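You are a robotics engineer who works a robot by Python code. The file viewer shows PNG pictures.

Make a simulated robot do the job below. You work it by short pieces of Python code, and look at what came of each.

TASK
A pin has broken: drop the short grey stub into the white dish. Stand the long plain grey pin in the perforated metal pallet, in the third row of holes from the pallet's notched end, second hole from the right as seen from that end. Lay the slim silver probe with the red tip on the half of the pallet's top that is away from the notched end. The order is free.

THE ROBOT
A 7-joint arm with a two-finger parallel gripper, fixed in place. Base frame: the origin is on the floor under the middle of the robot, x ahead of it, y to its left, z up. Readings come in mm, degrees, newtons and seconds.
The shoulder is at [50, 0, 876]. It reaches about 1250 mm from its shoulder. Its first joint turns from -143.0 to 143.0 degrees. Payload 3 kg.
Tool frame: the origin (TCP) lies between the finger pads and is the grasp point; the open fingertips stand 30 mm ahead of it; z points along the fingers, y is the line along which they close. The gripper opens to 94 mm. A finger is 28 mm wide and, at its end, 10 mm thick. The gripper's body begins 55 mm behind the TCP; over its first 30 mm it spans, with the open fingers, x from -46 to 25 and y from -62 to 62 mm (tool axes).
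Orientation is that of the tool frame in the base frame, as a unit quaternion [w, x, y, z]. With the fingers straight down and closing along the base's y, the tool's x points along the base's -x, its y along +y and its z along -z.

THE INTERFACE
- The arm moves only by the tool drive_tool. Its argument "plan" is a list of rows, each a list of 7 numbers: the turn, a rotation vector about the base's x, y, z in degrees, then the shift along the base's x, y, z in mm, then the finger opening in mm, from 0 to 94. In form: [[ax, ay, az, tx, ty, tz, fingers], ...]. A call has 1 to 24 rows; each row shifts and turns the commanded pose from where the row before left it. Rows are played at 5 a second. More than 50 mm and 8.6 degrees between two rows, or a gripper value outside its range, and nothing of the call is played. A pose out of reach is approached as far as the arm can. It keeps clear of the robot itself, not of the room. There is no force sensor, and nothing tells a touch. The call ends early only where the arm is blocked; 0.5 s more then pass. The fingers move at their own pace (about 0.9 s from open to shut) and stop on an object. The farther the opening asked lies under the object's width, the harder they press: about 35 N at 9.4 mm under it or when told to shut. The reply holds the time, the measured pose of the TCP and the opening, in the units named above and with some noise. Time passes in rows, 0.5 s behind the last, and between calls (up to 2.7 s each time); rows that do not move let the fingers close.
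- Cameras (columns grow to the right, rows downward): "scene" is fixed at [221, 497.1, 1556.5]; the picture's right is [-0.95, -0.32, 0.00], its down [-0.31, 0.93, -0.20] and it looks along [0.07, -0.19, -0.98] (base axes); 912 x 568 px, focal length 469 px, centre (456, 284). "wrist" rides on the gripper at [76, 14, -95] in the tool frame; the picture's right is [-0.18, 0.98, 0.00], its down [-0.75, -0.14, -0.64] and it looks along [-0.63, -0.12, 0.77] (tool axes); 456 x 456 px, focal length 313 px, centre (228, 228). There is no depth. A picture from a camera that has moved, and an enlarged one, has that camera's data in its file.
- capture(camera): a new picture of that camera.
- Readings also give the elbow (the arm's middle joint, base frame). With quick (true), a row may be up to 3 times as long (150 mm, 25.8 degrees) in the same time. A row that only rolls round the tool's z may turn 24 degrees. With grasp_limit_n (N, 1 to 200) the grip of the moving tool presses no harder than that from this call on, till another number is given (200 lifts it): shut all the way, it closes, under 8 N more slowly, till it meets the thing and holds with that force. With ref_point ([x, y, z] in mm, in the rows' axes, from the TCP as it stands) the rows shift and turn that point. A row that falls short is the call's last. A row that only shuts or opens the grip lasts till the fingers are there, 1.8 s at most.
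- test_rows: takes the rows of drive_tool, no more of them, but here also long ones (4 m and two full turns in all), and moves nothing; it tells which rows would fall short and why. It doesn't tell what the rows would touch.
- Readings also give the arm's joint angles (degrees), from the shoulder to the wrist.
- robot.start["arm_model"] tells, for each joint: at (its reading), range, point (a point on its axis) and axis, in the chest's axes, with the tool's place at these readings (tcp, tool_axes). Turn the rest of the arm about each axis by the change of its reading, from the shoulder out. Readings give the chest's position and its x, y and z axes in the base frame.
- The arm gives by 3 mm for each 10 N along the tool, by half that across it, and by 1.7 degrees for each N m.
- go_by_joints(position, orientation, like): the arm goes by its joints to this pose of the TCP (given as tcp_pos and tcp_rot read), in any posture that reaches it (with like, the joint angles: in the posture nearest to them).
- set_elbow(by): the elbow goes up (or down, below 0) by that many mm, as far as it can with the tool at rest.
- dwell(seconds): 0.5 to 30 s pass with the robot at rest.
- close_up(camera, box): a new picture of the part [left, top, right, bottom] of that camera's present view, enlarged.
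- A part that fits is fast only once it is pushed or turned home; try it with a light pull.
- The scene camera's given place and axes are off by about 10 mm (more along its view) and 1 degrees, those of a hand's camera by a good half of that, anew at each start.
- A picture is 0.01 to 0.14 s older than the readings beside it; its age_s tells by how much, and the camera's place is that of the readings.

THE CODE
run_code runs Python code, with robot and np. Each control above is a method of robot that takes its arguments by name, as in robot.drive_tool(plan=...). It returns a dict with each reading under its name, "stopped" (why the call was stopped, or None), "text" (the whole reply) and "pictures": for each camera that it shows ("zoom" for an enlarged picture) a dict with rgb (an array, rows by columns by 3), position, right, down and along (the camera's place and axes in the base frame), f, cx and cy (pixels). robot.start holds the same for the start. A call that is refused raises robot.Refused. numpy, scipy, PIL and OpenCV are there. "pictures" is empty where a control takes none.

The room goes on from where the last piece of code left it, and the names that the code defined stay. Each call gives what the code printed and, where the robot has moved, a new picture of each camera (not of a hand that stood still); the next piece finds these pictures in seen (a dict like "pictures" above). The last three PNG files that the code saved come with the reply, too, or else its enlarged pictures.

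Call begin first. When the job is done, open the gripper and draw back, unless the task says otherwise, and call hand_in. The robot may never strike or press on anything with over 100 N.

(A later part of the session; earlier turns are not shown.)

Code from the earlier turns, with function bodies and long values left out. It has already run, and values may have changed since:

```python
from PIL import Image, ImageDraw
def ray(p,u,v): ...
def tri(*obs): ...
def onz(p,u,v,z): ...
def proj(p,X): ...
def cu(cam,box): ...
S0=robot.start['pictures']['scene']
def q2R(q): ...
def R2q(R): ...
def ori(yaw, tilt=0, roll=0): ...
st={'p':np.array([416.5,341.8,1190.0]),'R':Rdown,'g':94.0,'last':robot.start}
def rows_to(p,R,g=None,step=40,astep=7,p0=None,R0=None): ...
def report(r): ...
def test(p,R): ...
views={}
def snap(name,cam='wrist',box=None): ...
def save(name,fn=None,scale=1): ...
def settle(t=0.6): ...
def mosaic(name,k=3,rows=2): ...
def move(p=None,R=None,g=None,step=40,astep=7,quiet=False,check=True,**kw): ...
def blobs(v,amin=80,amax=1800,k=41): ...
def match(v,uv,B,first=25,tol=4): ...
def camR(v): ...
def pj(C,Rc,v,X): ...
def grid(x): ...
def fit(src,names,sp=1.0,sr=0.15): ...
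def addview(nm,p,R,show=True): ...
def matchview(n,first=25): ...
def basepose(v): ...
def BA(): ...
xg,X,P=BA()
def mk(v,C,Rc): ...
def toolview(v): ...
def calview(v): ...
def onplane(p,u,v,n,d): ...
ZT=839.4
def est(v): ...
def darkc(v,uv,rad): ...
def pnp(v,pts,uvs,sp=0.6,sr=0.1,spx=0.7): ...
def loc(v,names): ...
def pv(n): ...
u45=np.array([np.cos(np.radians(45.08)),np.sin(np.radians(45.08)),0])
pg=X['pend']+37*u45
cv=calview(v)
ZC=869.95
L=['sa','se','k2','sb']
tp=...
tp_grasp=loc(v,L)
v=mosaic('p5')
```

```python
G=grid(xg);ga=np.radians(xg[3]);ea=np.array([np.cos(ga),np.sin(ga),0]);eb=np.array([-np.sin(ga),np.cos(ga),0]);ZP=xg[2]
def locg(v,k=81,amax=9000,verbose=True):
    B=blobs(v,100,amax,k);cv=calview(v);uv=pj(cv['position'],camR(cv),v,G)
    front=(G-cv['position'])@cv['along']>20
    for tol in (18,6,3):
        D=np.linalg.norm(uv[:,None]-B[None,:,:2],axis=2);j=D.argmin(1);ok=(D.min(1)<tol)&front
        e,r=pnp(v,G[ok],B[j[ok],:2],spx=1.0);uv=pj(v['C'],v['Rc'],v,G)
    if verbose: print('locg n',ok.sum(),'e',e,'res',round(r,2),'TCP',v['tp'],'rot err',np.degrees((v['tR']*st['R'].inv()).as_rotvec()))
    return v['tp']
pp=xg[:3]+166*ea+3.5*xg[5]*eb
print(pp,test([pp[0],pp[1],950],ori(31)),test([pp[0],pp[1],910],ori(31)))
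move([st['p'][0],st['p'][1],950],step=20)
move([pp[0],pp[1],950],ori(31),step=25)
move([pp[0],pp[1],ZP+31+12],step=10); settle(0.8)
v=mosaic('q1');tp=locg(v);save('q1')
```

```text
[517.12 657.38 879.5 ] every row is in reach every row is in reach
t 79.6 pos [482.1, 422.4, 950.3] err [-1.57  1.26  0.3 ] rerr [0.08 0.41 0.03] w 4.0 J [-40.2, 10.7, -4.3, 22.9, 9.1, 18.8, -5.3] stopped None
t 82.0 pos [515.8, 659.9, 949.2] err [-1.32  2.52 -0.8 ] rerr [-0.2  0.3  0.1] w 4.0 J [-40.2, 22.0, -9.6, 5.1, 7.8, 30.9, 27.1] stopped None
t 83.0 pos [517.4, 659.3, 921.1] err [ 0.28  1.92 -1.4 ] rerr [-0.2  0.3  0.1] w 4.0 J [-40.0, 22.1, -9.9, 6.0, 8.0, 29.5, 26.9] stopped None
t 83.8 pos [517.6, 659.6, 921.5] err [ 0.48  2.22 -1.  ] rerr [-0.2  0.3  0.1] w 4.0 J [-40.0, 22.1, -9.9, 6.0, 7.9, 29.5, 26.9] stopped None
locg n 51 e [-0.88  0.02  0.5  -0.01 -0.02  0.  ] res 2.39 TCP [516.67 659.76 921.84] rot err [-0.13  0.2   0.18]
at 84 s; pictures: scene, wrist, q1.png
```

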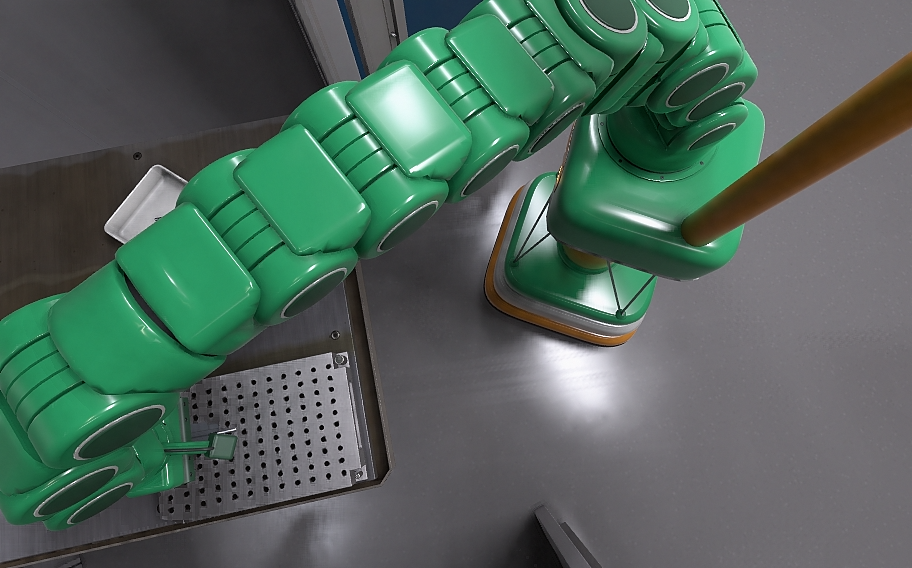

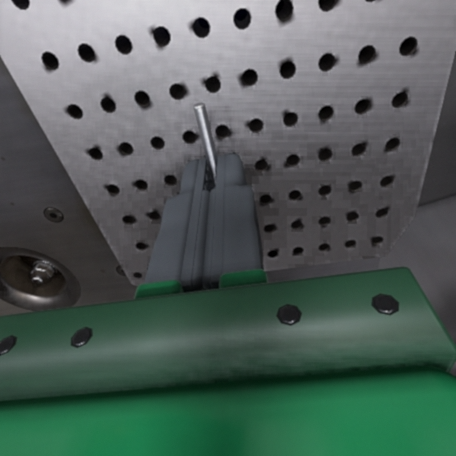

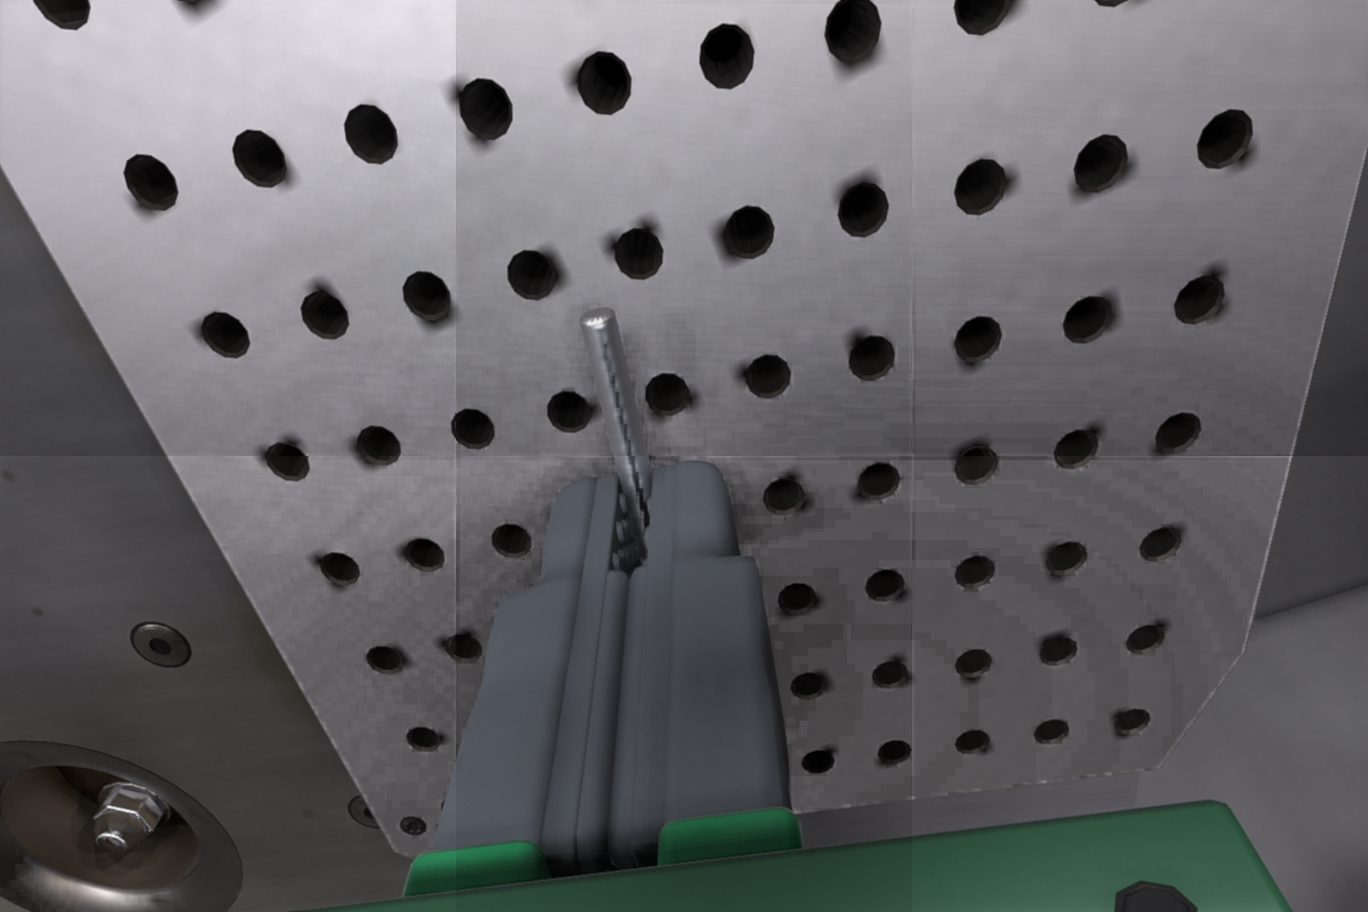

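```python
zrest=ZP+tp_grasp[2]-ZT
for dz in (3,1,0,0):
    tgt=np.array([pp[0],pp[1],zrest+dz]);d=tgt-tp
    if dz==0 and d[2]>-0.25: break
    move(st['p']+d*[0.5,0.5,1],step=3,quiet=True); settle(0.6)
    v=mosaic('q2');tp=locg(v);print('  off',tp-tgt)
save('q2')
```

```text
t 85.3 pos [517.0, 656.2, 913.4] err [-0.35  0.02 -0.88] rerr [-0.2  0.3  0.1] w 4.0 J [-39.9, 22.0, -10.0, 6.5, 8.1, 28.9, 26.7] stopped None
locg n 53 e [-1.06 -0.03  1.12  0.02 -0.02 -0.03] res 1.87 TCP [516.44 657.24 913.9 ] rot err [-0.14  0.2   0.17]
  off [-0.68 -0.13  0.29]
t 86.4 pos [517.7, 657.0, 913.2] err [0.01 0.75 1.21] rerr [-0.2  0.3  0.1] w 4.0 J [-39.8, 22.1, -10.0, 6.4, 8.0, 28.9, 26.7] stopped None
locg n 52 e [-0.43  0.2  -0.43 -0.   -0.02 -0.03] res 2.0 TCP [517.45 657.63 912.58] rot err [-0.16  0.22  0.16]
  off [0.33 0.25 0.96]
t 87.6 pos [516.8, 657.5, 911.3] err [-0.73  1.38  1.27] rerr [-0.06  0.22  0.1 ] w 4.0 J [-39.8, 22.1, -10.1, 6.6, 8.1, 28.8, 26.7] stopped None
locg n 53 e [-0.46 -0.04 -0.55  0.01  0.   -0.05] res 1.95 TCP [516.69 657.65 910.82] rot err [-0.11  0.16  0.17]
  off [-0.43  0.28  0.2 ]
at 88 s; pictures: scene, wrist, q2.png
```

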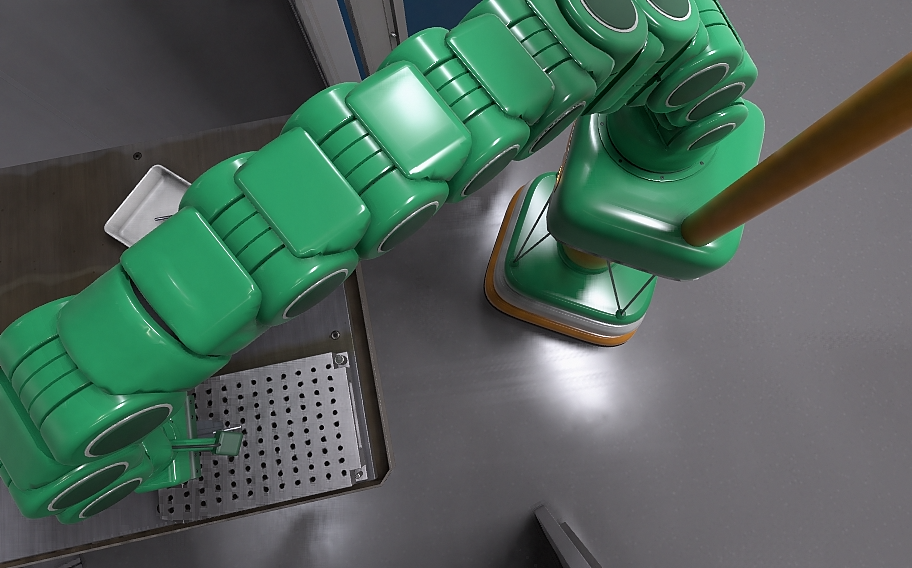

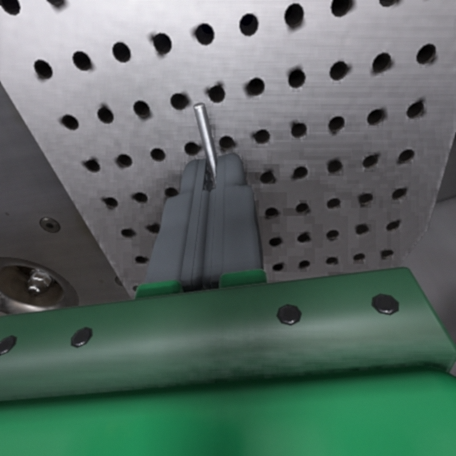

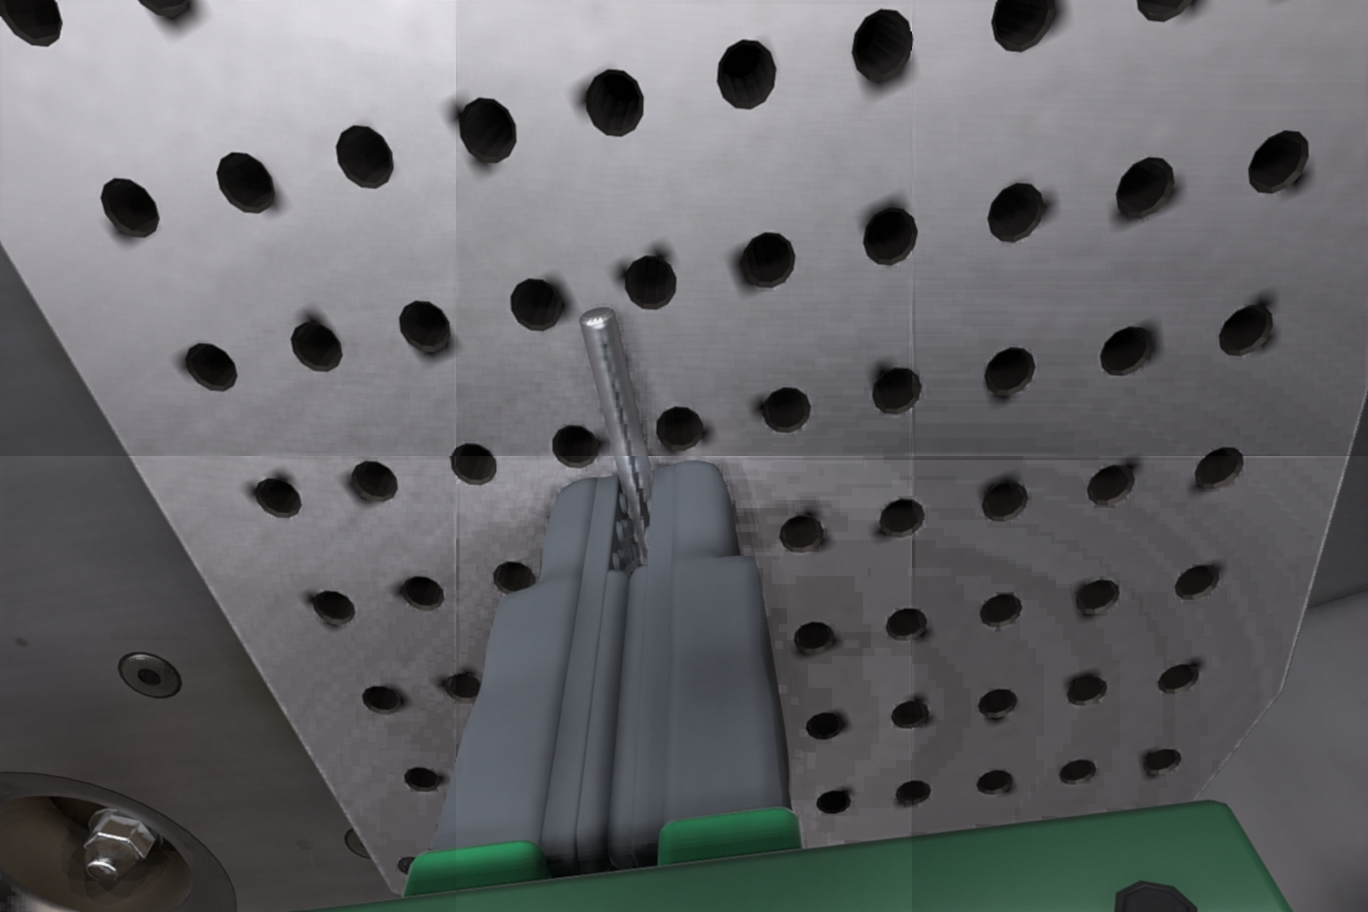

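```python
move(g=8); settle(1.0); v=mosaic('q3')
move(g=18); settle(0.6)
move(st['p']+[0,0,12],step=4); 
move(st['p']+[0,0,50],step=20); settle(1.0)
v=mosaic('q4');tp=locg(v);save('q4')
```

```text
t 88.4 pos [516.7, 656.9, 910.2] err [-0.83  0.78  0.17] rerr [-0.06  0.22  0.1 ] w 10.1 J [-39.8, 22.1, -10.1, 6.6, 8.0, 28.8, 26.7] stopped None
t 89.4 pos [517.0, 656.4, 910.2] err [-0.53  0.28  0.17] rerr [0.   0.   0.21] w 8.8 J [-39.8, 22.1, -10.1, 6.6, 8.1, 28.7, 26.6] stopped None
t 90.0 pos [517.2, 656.4, 910.2] err [-0.33  0.28  0.17] rerr [0.   0.   0.21] w 17.7 J [-39.8, 22.1, -10.1, 6.6, 8.0, 28.7, 26.7] stopped None
t 90.6 pos [517.1, 656.5, 910.2] err [-0.43  0.38  0.17] rerr [0.   0.   0.21] w 17.7 J [-39.8, 22.1, -10.1, 6.6, 8.0, 28.7, 26.7] stopped None
t 91.5 pos [515.6, 656.6, 920.7] err [-1.93  0.48 -1.33] rerr [-0.14  0.08  0.21] w 17.3 J [-39.9, 21.9, -10.1, 6.4, 8.1, 29.1, 26.8] stopped None
t 92.5 pos [516.0, 655.2, 971.5] err [-1.53 -0.92 -0.53] rerr [0.   0.   0.21] w 17.3 J [-39.9, 21.5, -9.6, 4.9, 8.2, 31.5, 26.9] stopped None
t 93.5 pos [516.1, 655.4, 971.4] err [-1.43 -0.72 -0.63] rerr [0.   0.   0.21] w 17.3 J [-39.9, 21.5, -9.6, 4.9, 8.2, 31.5, 26.9] stopped None
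locg n 52 e [-0.61  0.17  0.04  0.01  0.01 -0.  ] res 1.68 TCP [515.91 656.74 970.51] rot err [ 0.01 -0.04  0.2 ]
at 94 s; pictures: scene, wrist, q4.png
```

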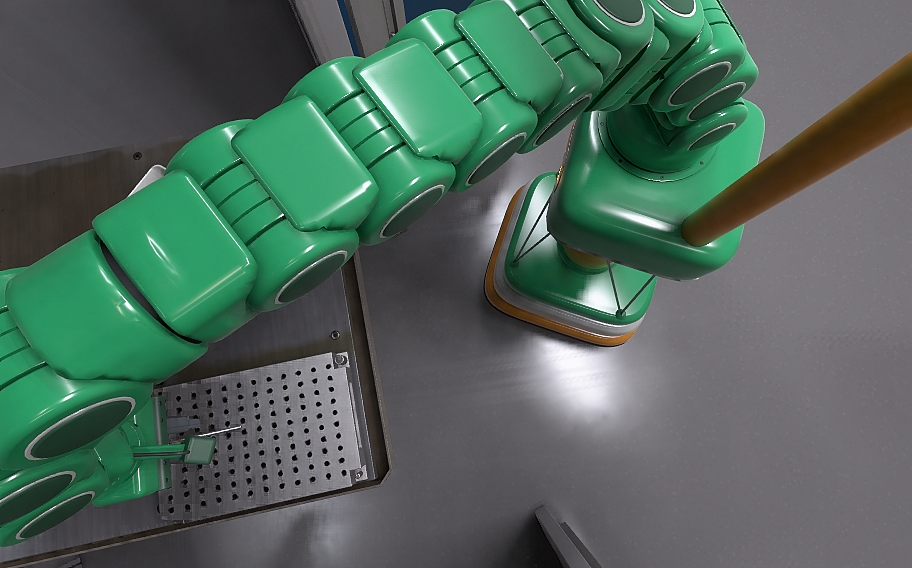

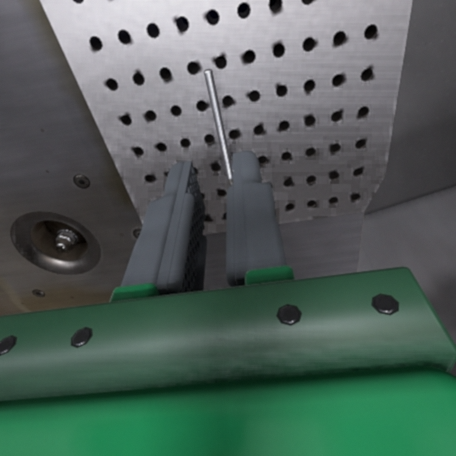

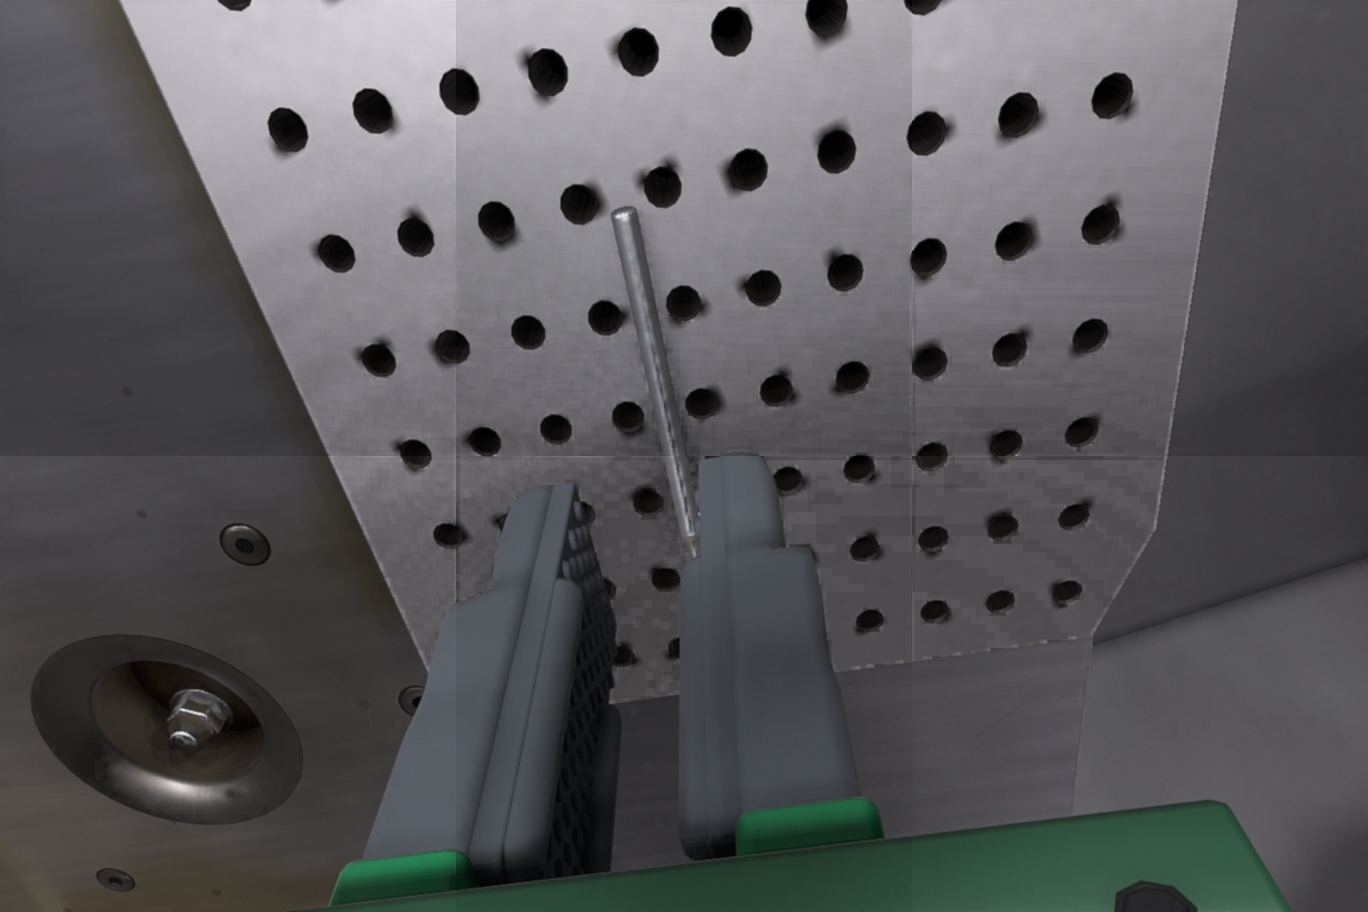

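```python
H=xg[:3]+2*xg[4]*ea+1*xg[5]*eb;print('hole',H)
up=X['pinB']-X['pinA'];up[2]=0;up/=np.linalg.norm(up);yp=np.degrees(np.arctan2(up[1],up[0]))
corner=np.array([-14,0,30.5])
gp=X['pinB']-12*up;gp[2]=ZT
move([500,480,980],ori(45),g=24,step=30)
for th in (-40,-43,-45):
    R=ori(yp,th);t=gp-R.apply(corner);print(th,t,test(t,R),'|',test(t+[0,0,30],R))
for yw in (0,20,55,80,100):
    R=ori(yw,45);t=H+[0,0,62]-R.apply(corner);print(yw,t,test(t,R),'|',test(t-[0,0,35],R))
```

```text
hole [431.14 559.53 879.5 ]
t 95.2 pos [499.5, 480.0, 981.1] err [-0.5  0.   1.1] rerr [ 0.42  0.18 -0.23] w 23.7 J [-38.3, 12.4, -7.4, 18.7, 13.3, 22.5, -2.6] stopped None
-40 [550.01 323.89 871.76] every row is in reach | every row is in reach
-43 [551.2  325.07 871.25] every row is in reach | every row is in reach
-45 [551.99 325.85 870.87] every row is in reach | every row is in reach
0 [399.68 559.53 953.17] every row is in reach | every row is in reach
20 [401.57 548.77 953.17] every row is in reach | every row is in reach
55 [413.09 533.75 953.17] every row is in reach | every row is in reach
80 [425.68 528.54 953.17] every row is in reach | every row is in reach
100 [436.61 528.54 953.17] every row is in reach | every row is in reach
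at 95 s; pictures: scene, wrist
```

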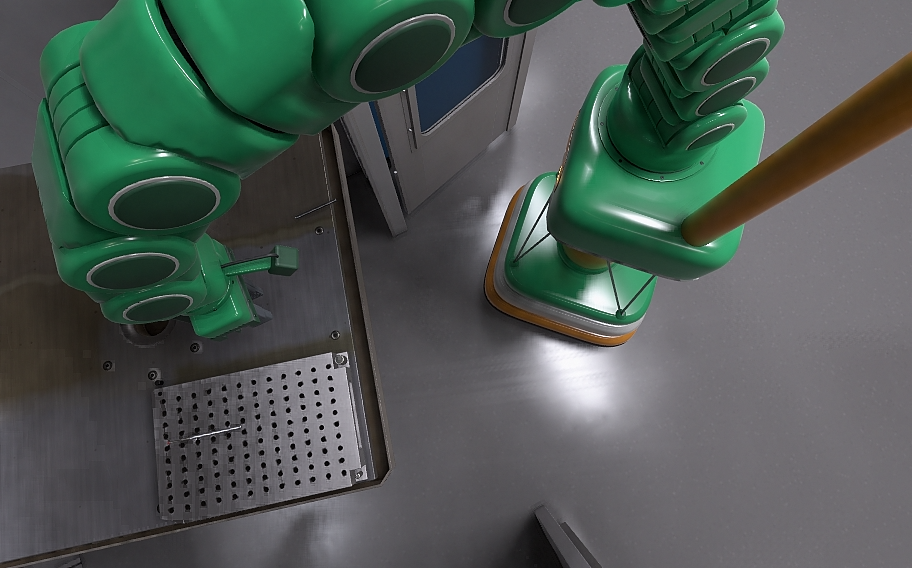

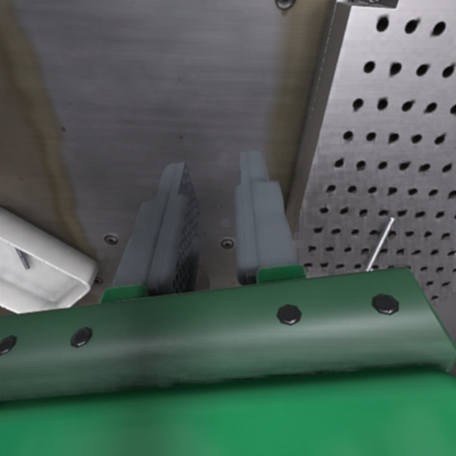

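```python
R=ori(85,45);t=H+[0,0,64]-R.apply(corner)
move(t+[0,0,40],R,g=5,step=30)
move(t,R,step=15); settle(0.8)
v=mosaic('r1');tp=locg(v);save('r1')
sc=calview(dict(S0,cam='scene'));uv=proj(sc,H);print(uv, proj(mk(v,v['C'],v['Rc']),H))
snap('sr1',cam='scene',box=[uv[0]-76,uv[1]-55,uv[0]+76,uv[1]+40]);save('sr1')
```

```text
t 97.5 pos [427.9, 528.4, 995.6] err [-0.5   0.22  0.43] rerr [-0.43  0.2   0.34] w 5.0 J [-53.2, 7.0, 20.5, 29.2, -4.1, 3.0, -54.9] stopped None
t 98.5 pos [428.0, 527.6, 955.2] err [-0.4  -0.58  0.03] rerr [-0.13  0.32  0.22] w 5.0 J [-52.9, 8.2, 22.3, 29.8, -6.3, 1.4, -57.0] stopped None
t 99.3 pos [428.1, 527.6, 955.0] err [-0.3  -0.58 -0.17] rerr [-0.13  0.32  0.22] w 5.0 J [-52.9, 8.2, 22.2, 29.8, -6.3, 1.4, -56.9] stopped None
locg n 35 e [-0.24  0.69  0.09  0.08  0.03 -0.02] res 2.55 TCP [428.09 529.23 955.49] rot err [-0.13  0.36  0.17]
[300.24 384.32] [618.59 259.46]
at 99 s; pictures: scene, wrist, r1.png, sr1.png
```

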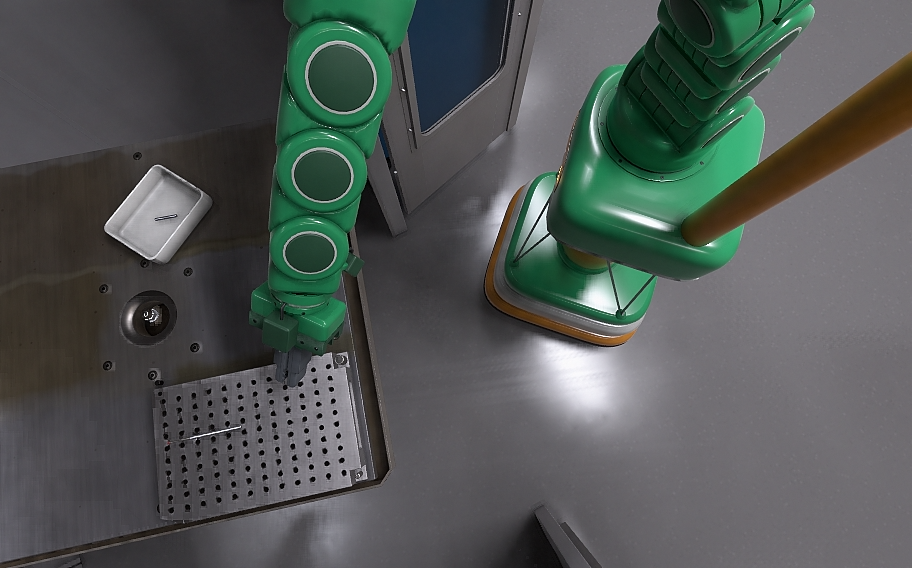

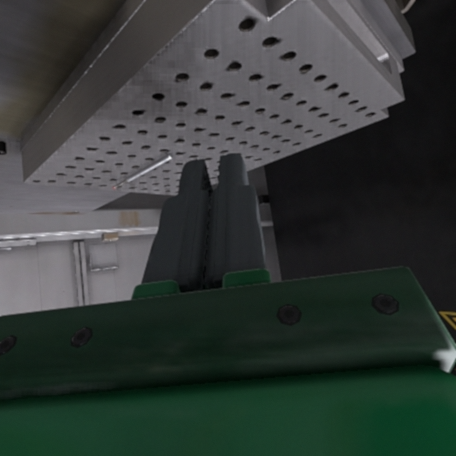

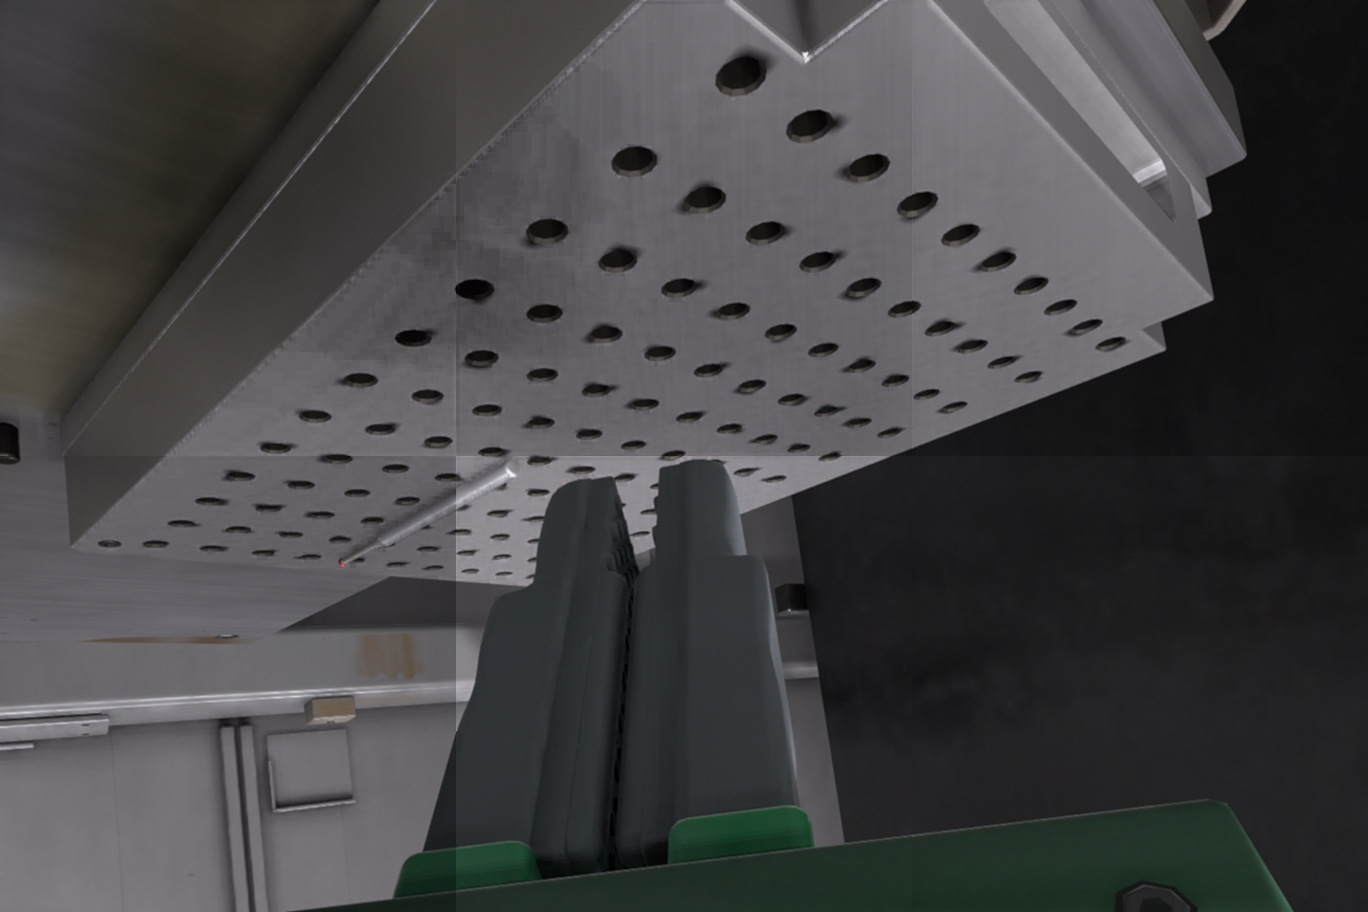

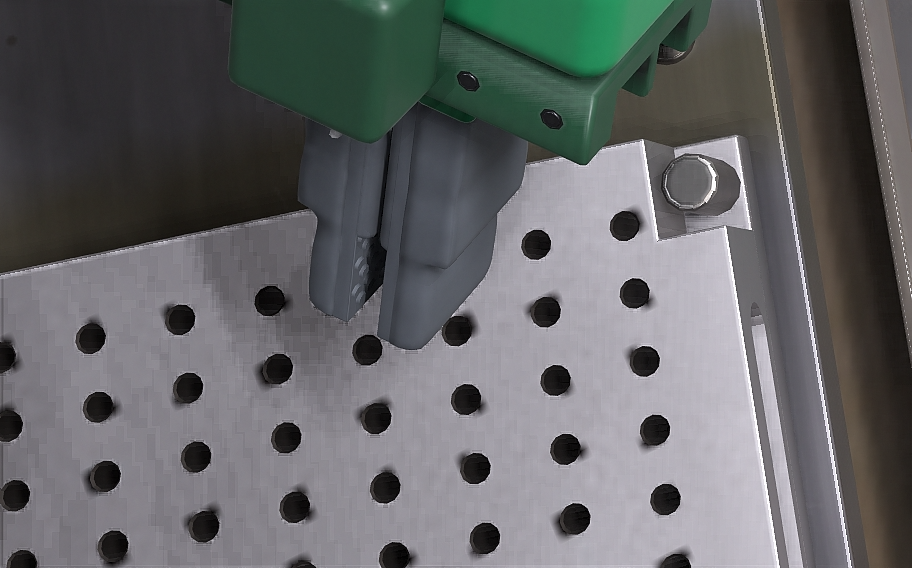

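```python
print(st['last']['elbow'])
move(st['p']+[0,0,40],step=20)
move([490,420,980],ori(45,0),g=22,step=30)
Rg=ori(yp,-45);tg=gp-Rg.apply(corner)
move([540,335,940],ori(yp,-35),step=30)
move(tg+[0,0,15],Rg,step=15); settle(0.8)
v=mosaic('u1');save('u1');cv=calview(v)
for k in ('pinA','pinB','sa','k1','se','k2','sb','sd'): print(k,proj(cv,X[k]))
uv=proj(sc,gp);snap('su1',cam='scene',box=[uv[0]-76,uv[1]-50,uv[0]+76,uv[1]+45]);save('su1')
```

```text
[384.1, 164.4, 1312.5]
t 100.2 pos [428.2, 530.8, 996.9] err [-0.2   2.62  1.73] rerr [-0.13  0.32  0.22] w 5.0 J [-53.4, 7.0, 20.5, 29.2, -4.4, 3.0, -54.2] stopped None
t 102.3 pos [489.3, 423.2, 977.7] err [-0.7  3.2 -2.3] rerr [ 0.17  0.19 -0.08] w 21.8 J [-36.6, 10.3, -7.1, 21.9, 14.4, 20.6, -7.8] stopped None
t 104.0 pos [538.7, 337.4, 937.2] err [-1.3  2.4 -2.8] rerr [0.27 0.34 0.05] w 21.8 J [-26.4, 18.0, -7.9, 12.9, 5.2, 36.2, -8.2] stopped None
t 105.3 pos [550.4, 326.6, 885.1] err [-1.59  0.75 -0.77] rerr [ 0.06  0.12 -0.08] w 21.8 J [-28.6, 21.8, -5.7, 10.2, -0.6, 39.4, -7.6] stopped None
t 106.1 pos [550.3, 326.8, 885.4] err [-1.69  0.95 -0.47] rerr [ 0.1   0.02 -0.07] w 21.8 J [-28.6, 21.7, -5.7, 10.2, -0.6, 39.4, -7.6] stopped None
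pinA [627.67 328.56]
pinB [677.25 693.11]
sa [889.12 454.39]
k1 [849.23 525.18]
se [1827.46  487.94]
k2 [1943.29  602.93]
sb [ 852.05 1054.37]
sd [922.44 945.51]
at 106 s; pictures: scene, wrist, u1.png, su1.png
```

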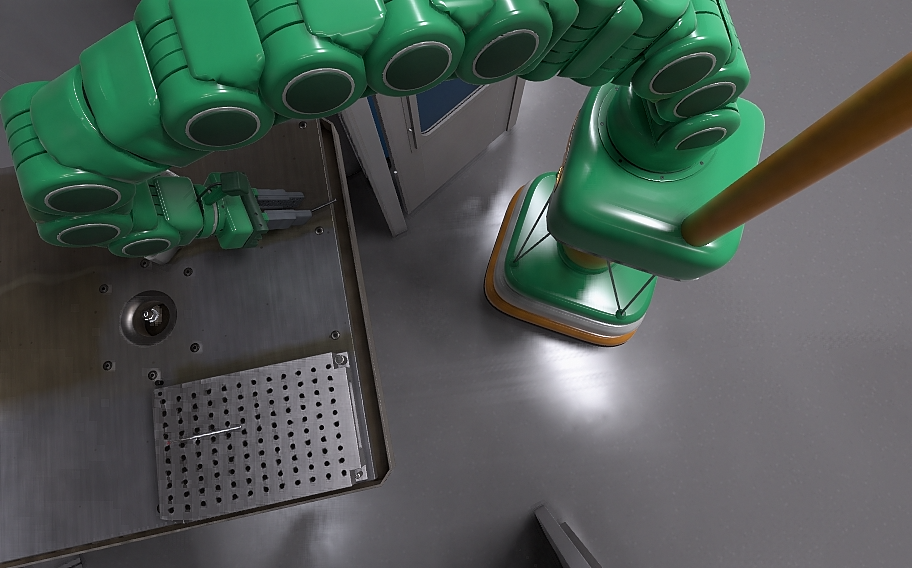

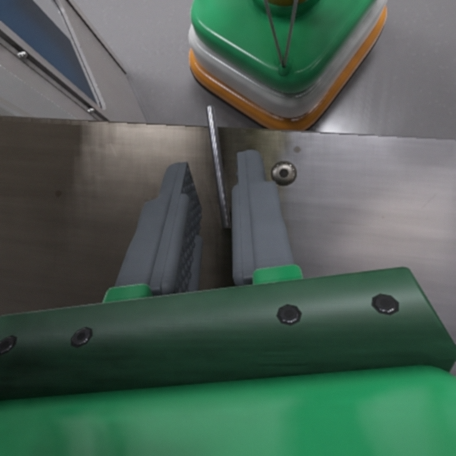

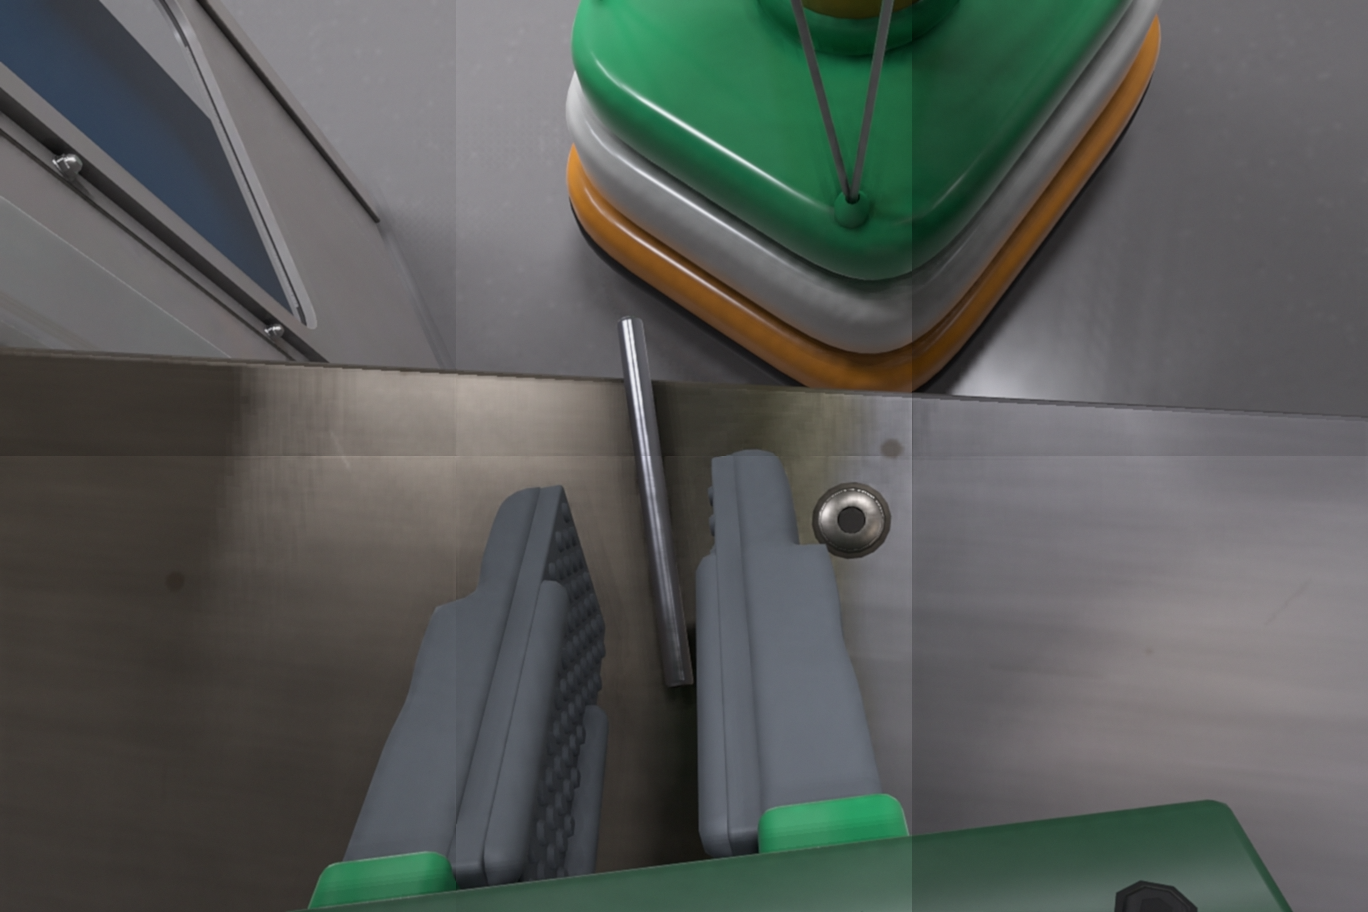

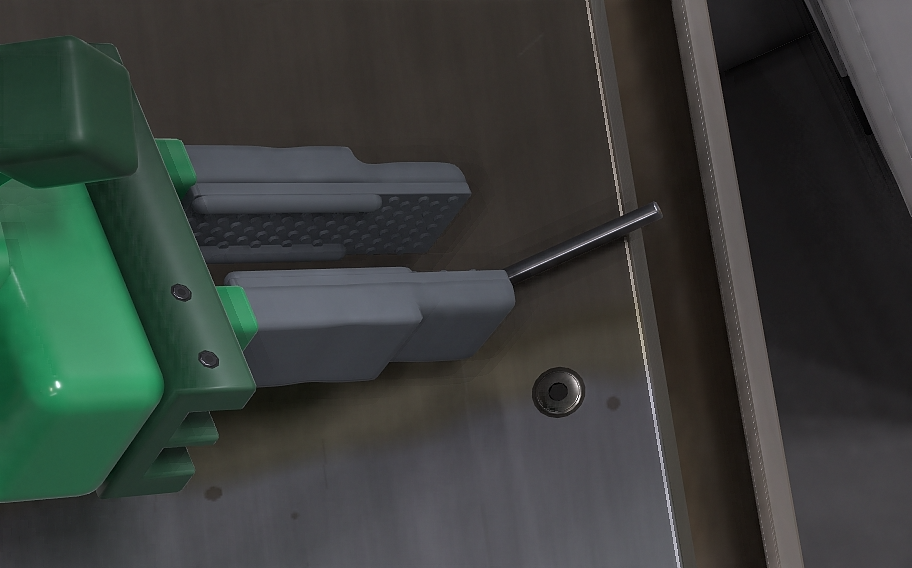

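```python
r=tri((pv('m12'),205.5,463.5),(pv('m13'),65.5,699.5),(calview(views['s13']),386.5,112.5));print(r)
X['sf']=(onz(pv('m12'),*darkc(views['m12'],(205,463),8),ZT)+onz(pv('m13'),*darkc(views['m13'],(65,699),8),ZT))/2;print(X['sf'])
L=['sa','k1','sf']
tp=loc(views['u1'],L)
TH=-42
Rg=ori(yp,TH);tg=gp-Rg.apply(corner);print(tg)
def cornerpos(v): return v['tp']+v['tR'].apply(corner)
print(cornerpos(views['u1'])-gp)
move(tg+[0,0,8]+(st['p']-tp),Rg,step=4); settle(0.7)
v=mosaic('u2');tp=loc(v,L);print(cornerpos(v)-gp)
for dz in (3,1.2):
    d=gp+[0,0,dz]-cornerpos(v)
    move(st['p']+d*[0.8,0.8,1],step=3,quiet=True); settle(0.7)
    v=mosaic('u2');tp=loc(v,L);print('  corner',cornerpos(v)-gp)
save('u2')
```

```text
(array([559.8 , 266.63, 934.52]), [5.05, 17.09, 12.47])
[612.07 214.89 839.4 ]
loc e [ 1.8   1.86  5.51  0.03 -0.13  1.11] res 2.3 TCP [552.83 329.59 890.72] rot err [ 0.1  -0.1   1.08]
[550.81 324.68 871.43]
[ 1.04  3.64 19.83]
t 107.2 pos [549.1, 322.0, 874.7] err [-0.87  1.05  0.12] rerr [ 0.21  0.4  -0.  ] w 21.8 J [-28.5, 21.0, -5.6, 11.7, 0.0, 37.2, -8.2] stopped None
t 107.9 pos [549.2, 322.3, 874.8] err [-0.77  1.35  0.22] rerr [ 0.21  0.4  -0.  ] w 21.8 J [-28.5, 21.0, -5.6, 11.7, 0.0, 37.2, -8.2] stopped None
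loc e [ 1.81  1.57  5.15  0.   -0.17  0.97] res 3.84 TCP [551.74 323.9  879.85] rot err [0.14 0.27 0.97]
[ 0.9  -0.83  8.44]
t 109.2 pos [549.0, 323.1, 871.3] err [-0.25  1.49  2.16] rerr [-0.02  0.31 -0.02] w 21.7 J [-28.5, 21.2, -5.7, 11.6, -0.1, 37.2, -7.9] stopped None
loc e [ 1.3   1.29  4.15 -0.   -0.15  0.79] res 3.89 TCP [551.25 324.45 875.96] rot err [-0.19  0.18  0.8 ]
  corner [ 0.44 -0.44  4.57]
t 110.7 pos [549.0, 323.4, 871.2] err [0.1  1.44 5.43] rerr [-0.57  0.52  0.16] w 21.7 J [-28.5, 21.3, -5.7, 11.5, -0.2, 37.4, -7.7] stopped None
loc e [ 1.2   1.2   2.63 -0.   -0.13  0.94] res 3.28 TCP [550.77 324.88 873.98] rot err [-0.61  0.35  1.06]
  corner [-0.1  -0.28  2.67]
at 111 s; pictures: scene, wrist, u2.png
```

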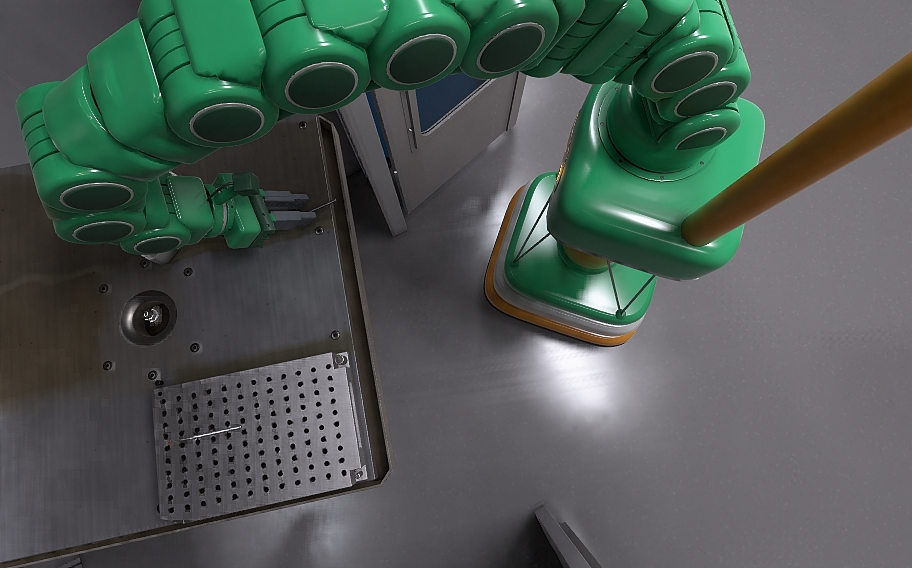

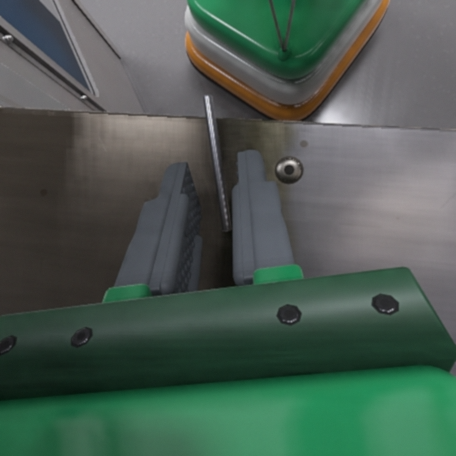

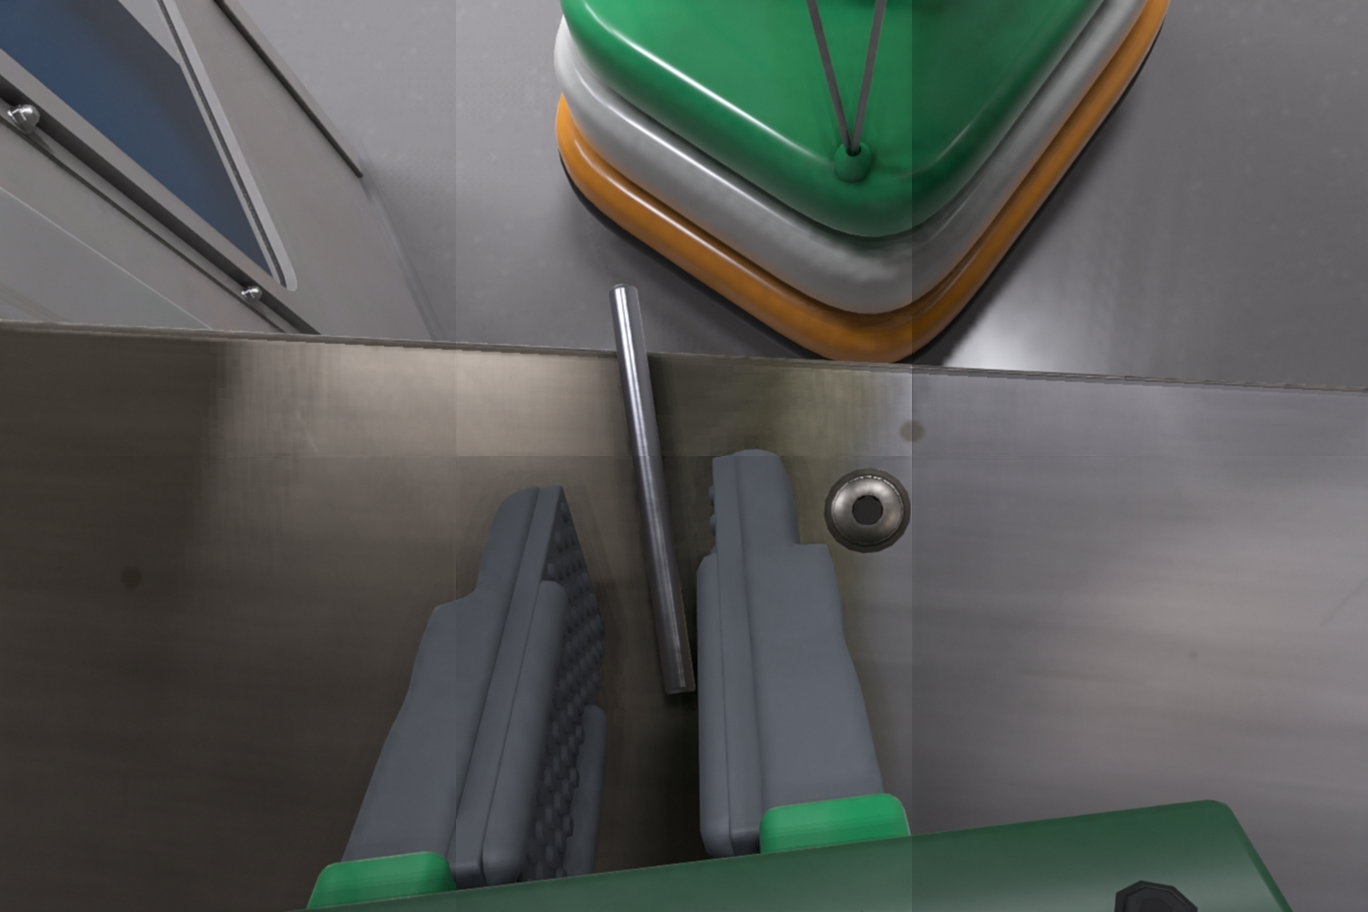

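```python
move([st['p'][0],st['p'][1],875],step=4); settle(0.7)
r=tri((pv('m12'),*darkc(views['m12'],(205,463),8)),(calview(views['s13']),386.5,112.5));print(r)
X['sf']=onz(pv('m12'),*darkc(views['m12'],(205,463),8),ZT);print(X['sf'])
_loc=loc
def loc(v,names):
    tp=_loc(v,names)
    if np.linalg.norm(tp-est(v)[0])>2.8: raise RuntimeError('landmark estimate disagrees with readings')
    return tp
for n in ('u1','u2'):
    _loc(views[n],L);print(cornerpos(views[n])-gp)
v=mosaic('u3');tp=loc(v,L);print('  corner',cornerpos(v)-gp)
save('u3')
```

```text
t 111.8 pos [547.0, 322.9, 872.6] err [-1.9   0.94 -2.4 ] rerr [ 0.12  0.25 -0.05] w 21.9 J [-28.5, 21.0, -5.7, 11.8, 0.1, 37.1, -7.9] stopped None
t 112.5 pos [548.1, 323.6, 874.1] err [-0.8   1.64 -0.9 ] rerr [ 0.12  0.25 -0.05] w 21.9 J [-28.5, 20.9, -5.7, 11.8, 0.1, 37.1, -8.0] stopped None
(array([595.37, 231.53, 840.35]), [0.15, 0.15])
[595.85 231.   839.4 ]
loc e [ 0.82  0.3   0.12  0.02 -0.06  0.07] res 0.31 TCP [551.23 327.97 885.33] rot err [-2.01  2.11  0.05]
[-0.74  2.17 14.45]
loc e [ 0.7   0.31 -0.24  0.01 -0.07  0.02] res 2.61 TCP [549.78 323.92 871.09] rot err [-0.59  0.42  0.15]
[-1.24 -1.11 -0.21]
loc e [ 0.42  0.31 -0.06  0.03 -0.03  0.05] res 0.22 TCP [548.18 323.87 874.62] rot err [0.15 0.23 0.07]
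  corner [-2.74 -0.73  3.2 ]
at 112 s; pictures: scene, wrist, u3.png
```

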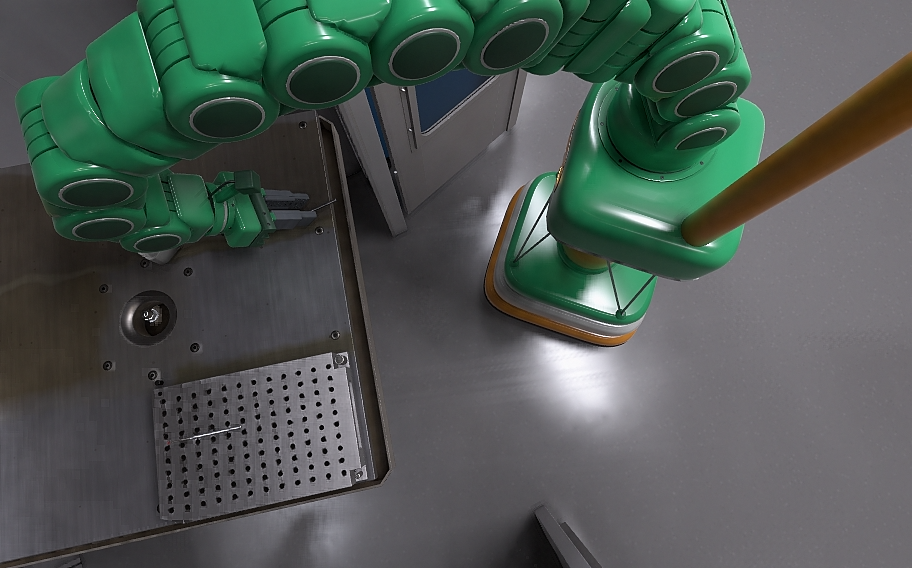

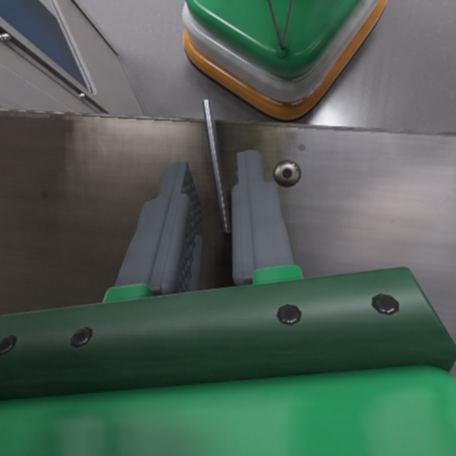

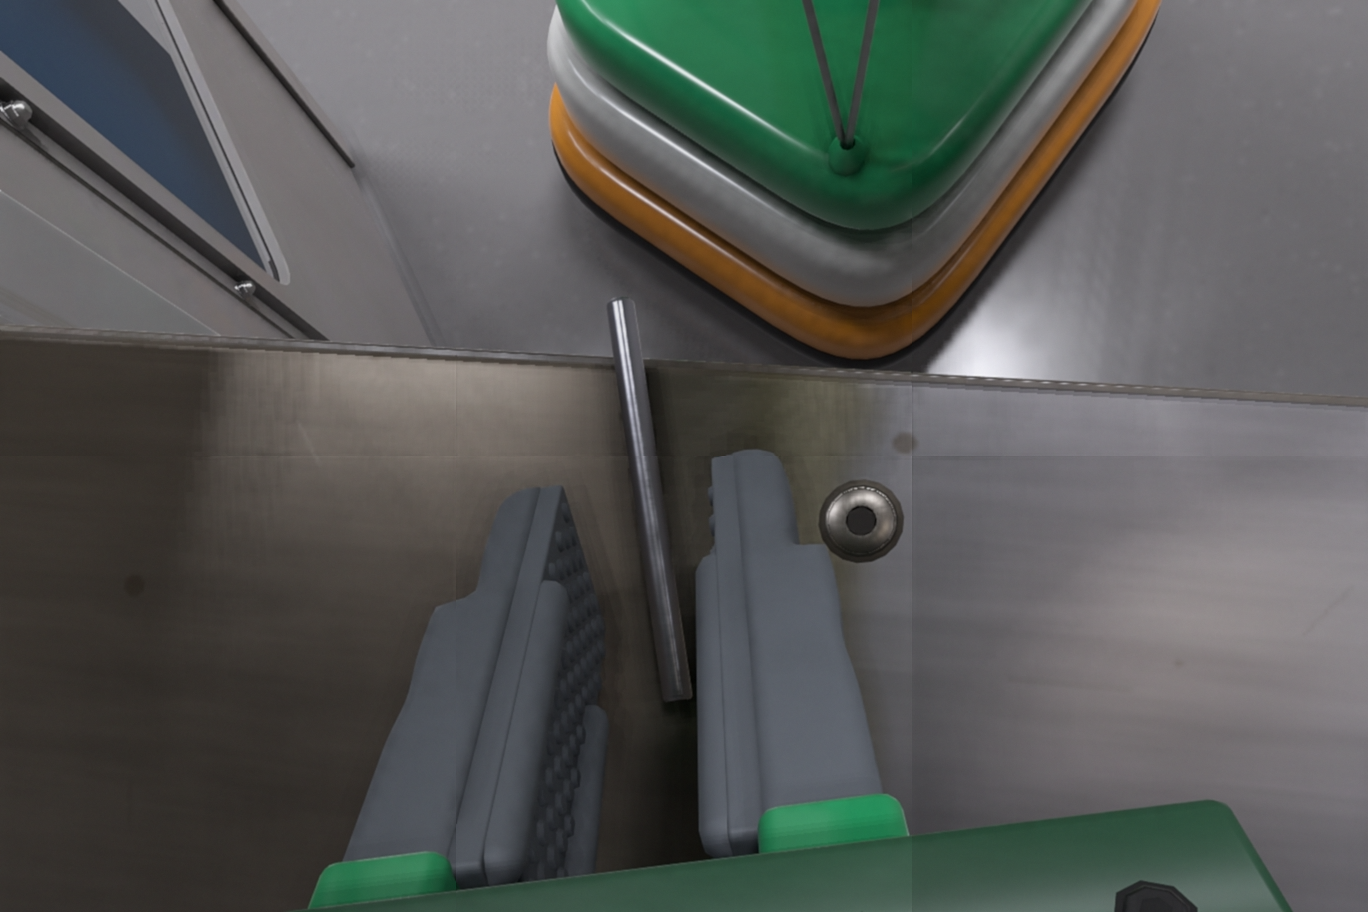

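```python
def zoomview(name,box,ref):
    z=snap(name,box=box); z['C']=ref['C'];z['Rc']=ref['Rc']; return mk(z,ref['C'],ref['Rc'])
za=zoomview('za',[170,85,246,161],views['u3']);zb=zoomview('zb',[185,175,261,251],views['u3'])
im=np.hstack([za['rgb'],zb['rgb']]).astype(float);im=np.clip((im/255)**0.6*255,0,255).astype(np.uint8)
Image.fromarray(im).resize((1824,912),Image.BICUBIC).save('ends.png')
u3=pv('u3');A=onz(u3,622,297.5,ZT+4.8);B=onz(u3,678,700,ZT+2.4);print(A,B,np.linalg.norm((A-B)[:2]),np.degrees(np.arctan2(*(B-A)[1::-1])))
```

```text
[502.07 277.52 844.2 ] [551.87 326.29 841.8 ] 69.70427216293425 44.400982295465944
at 112 s; pictures: ends.png
```

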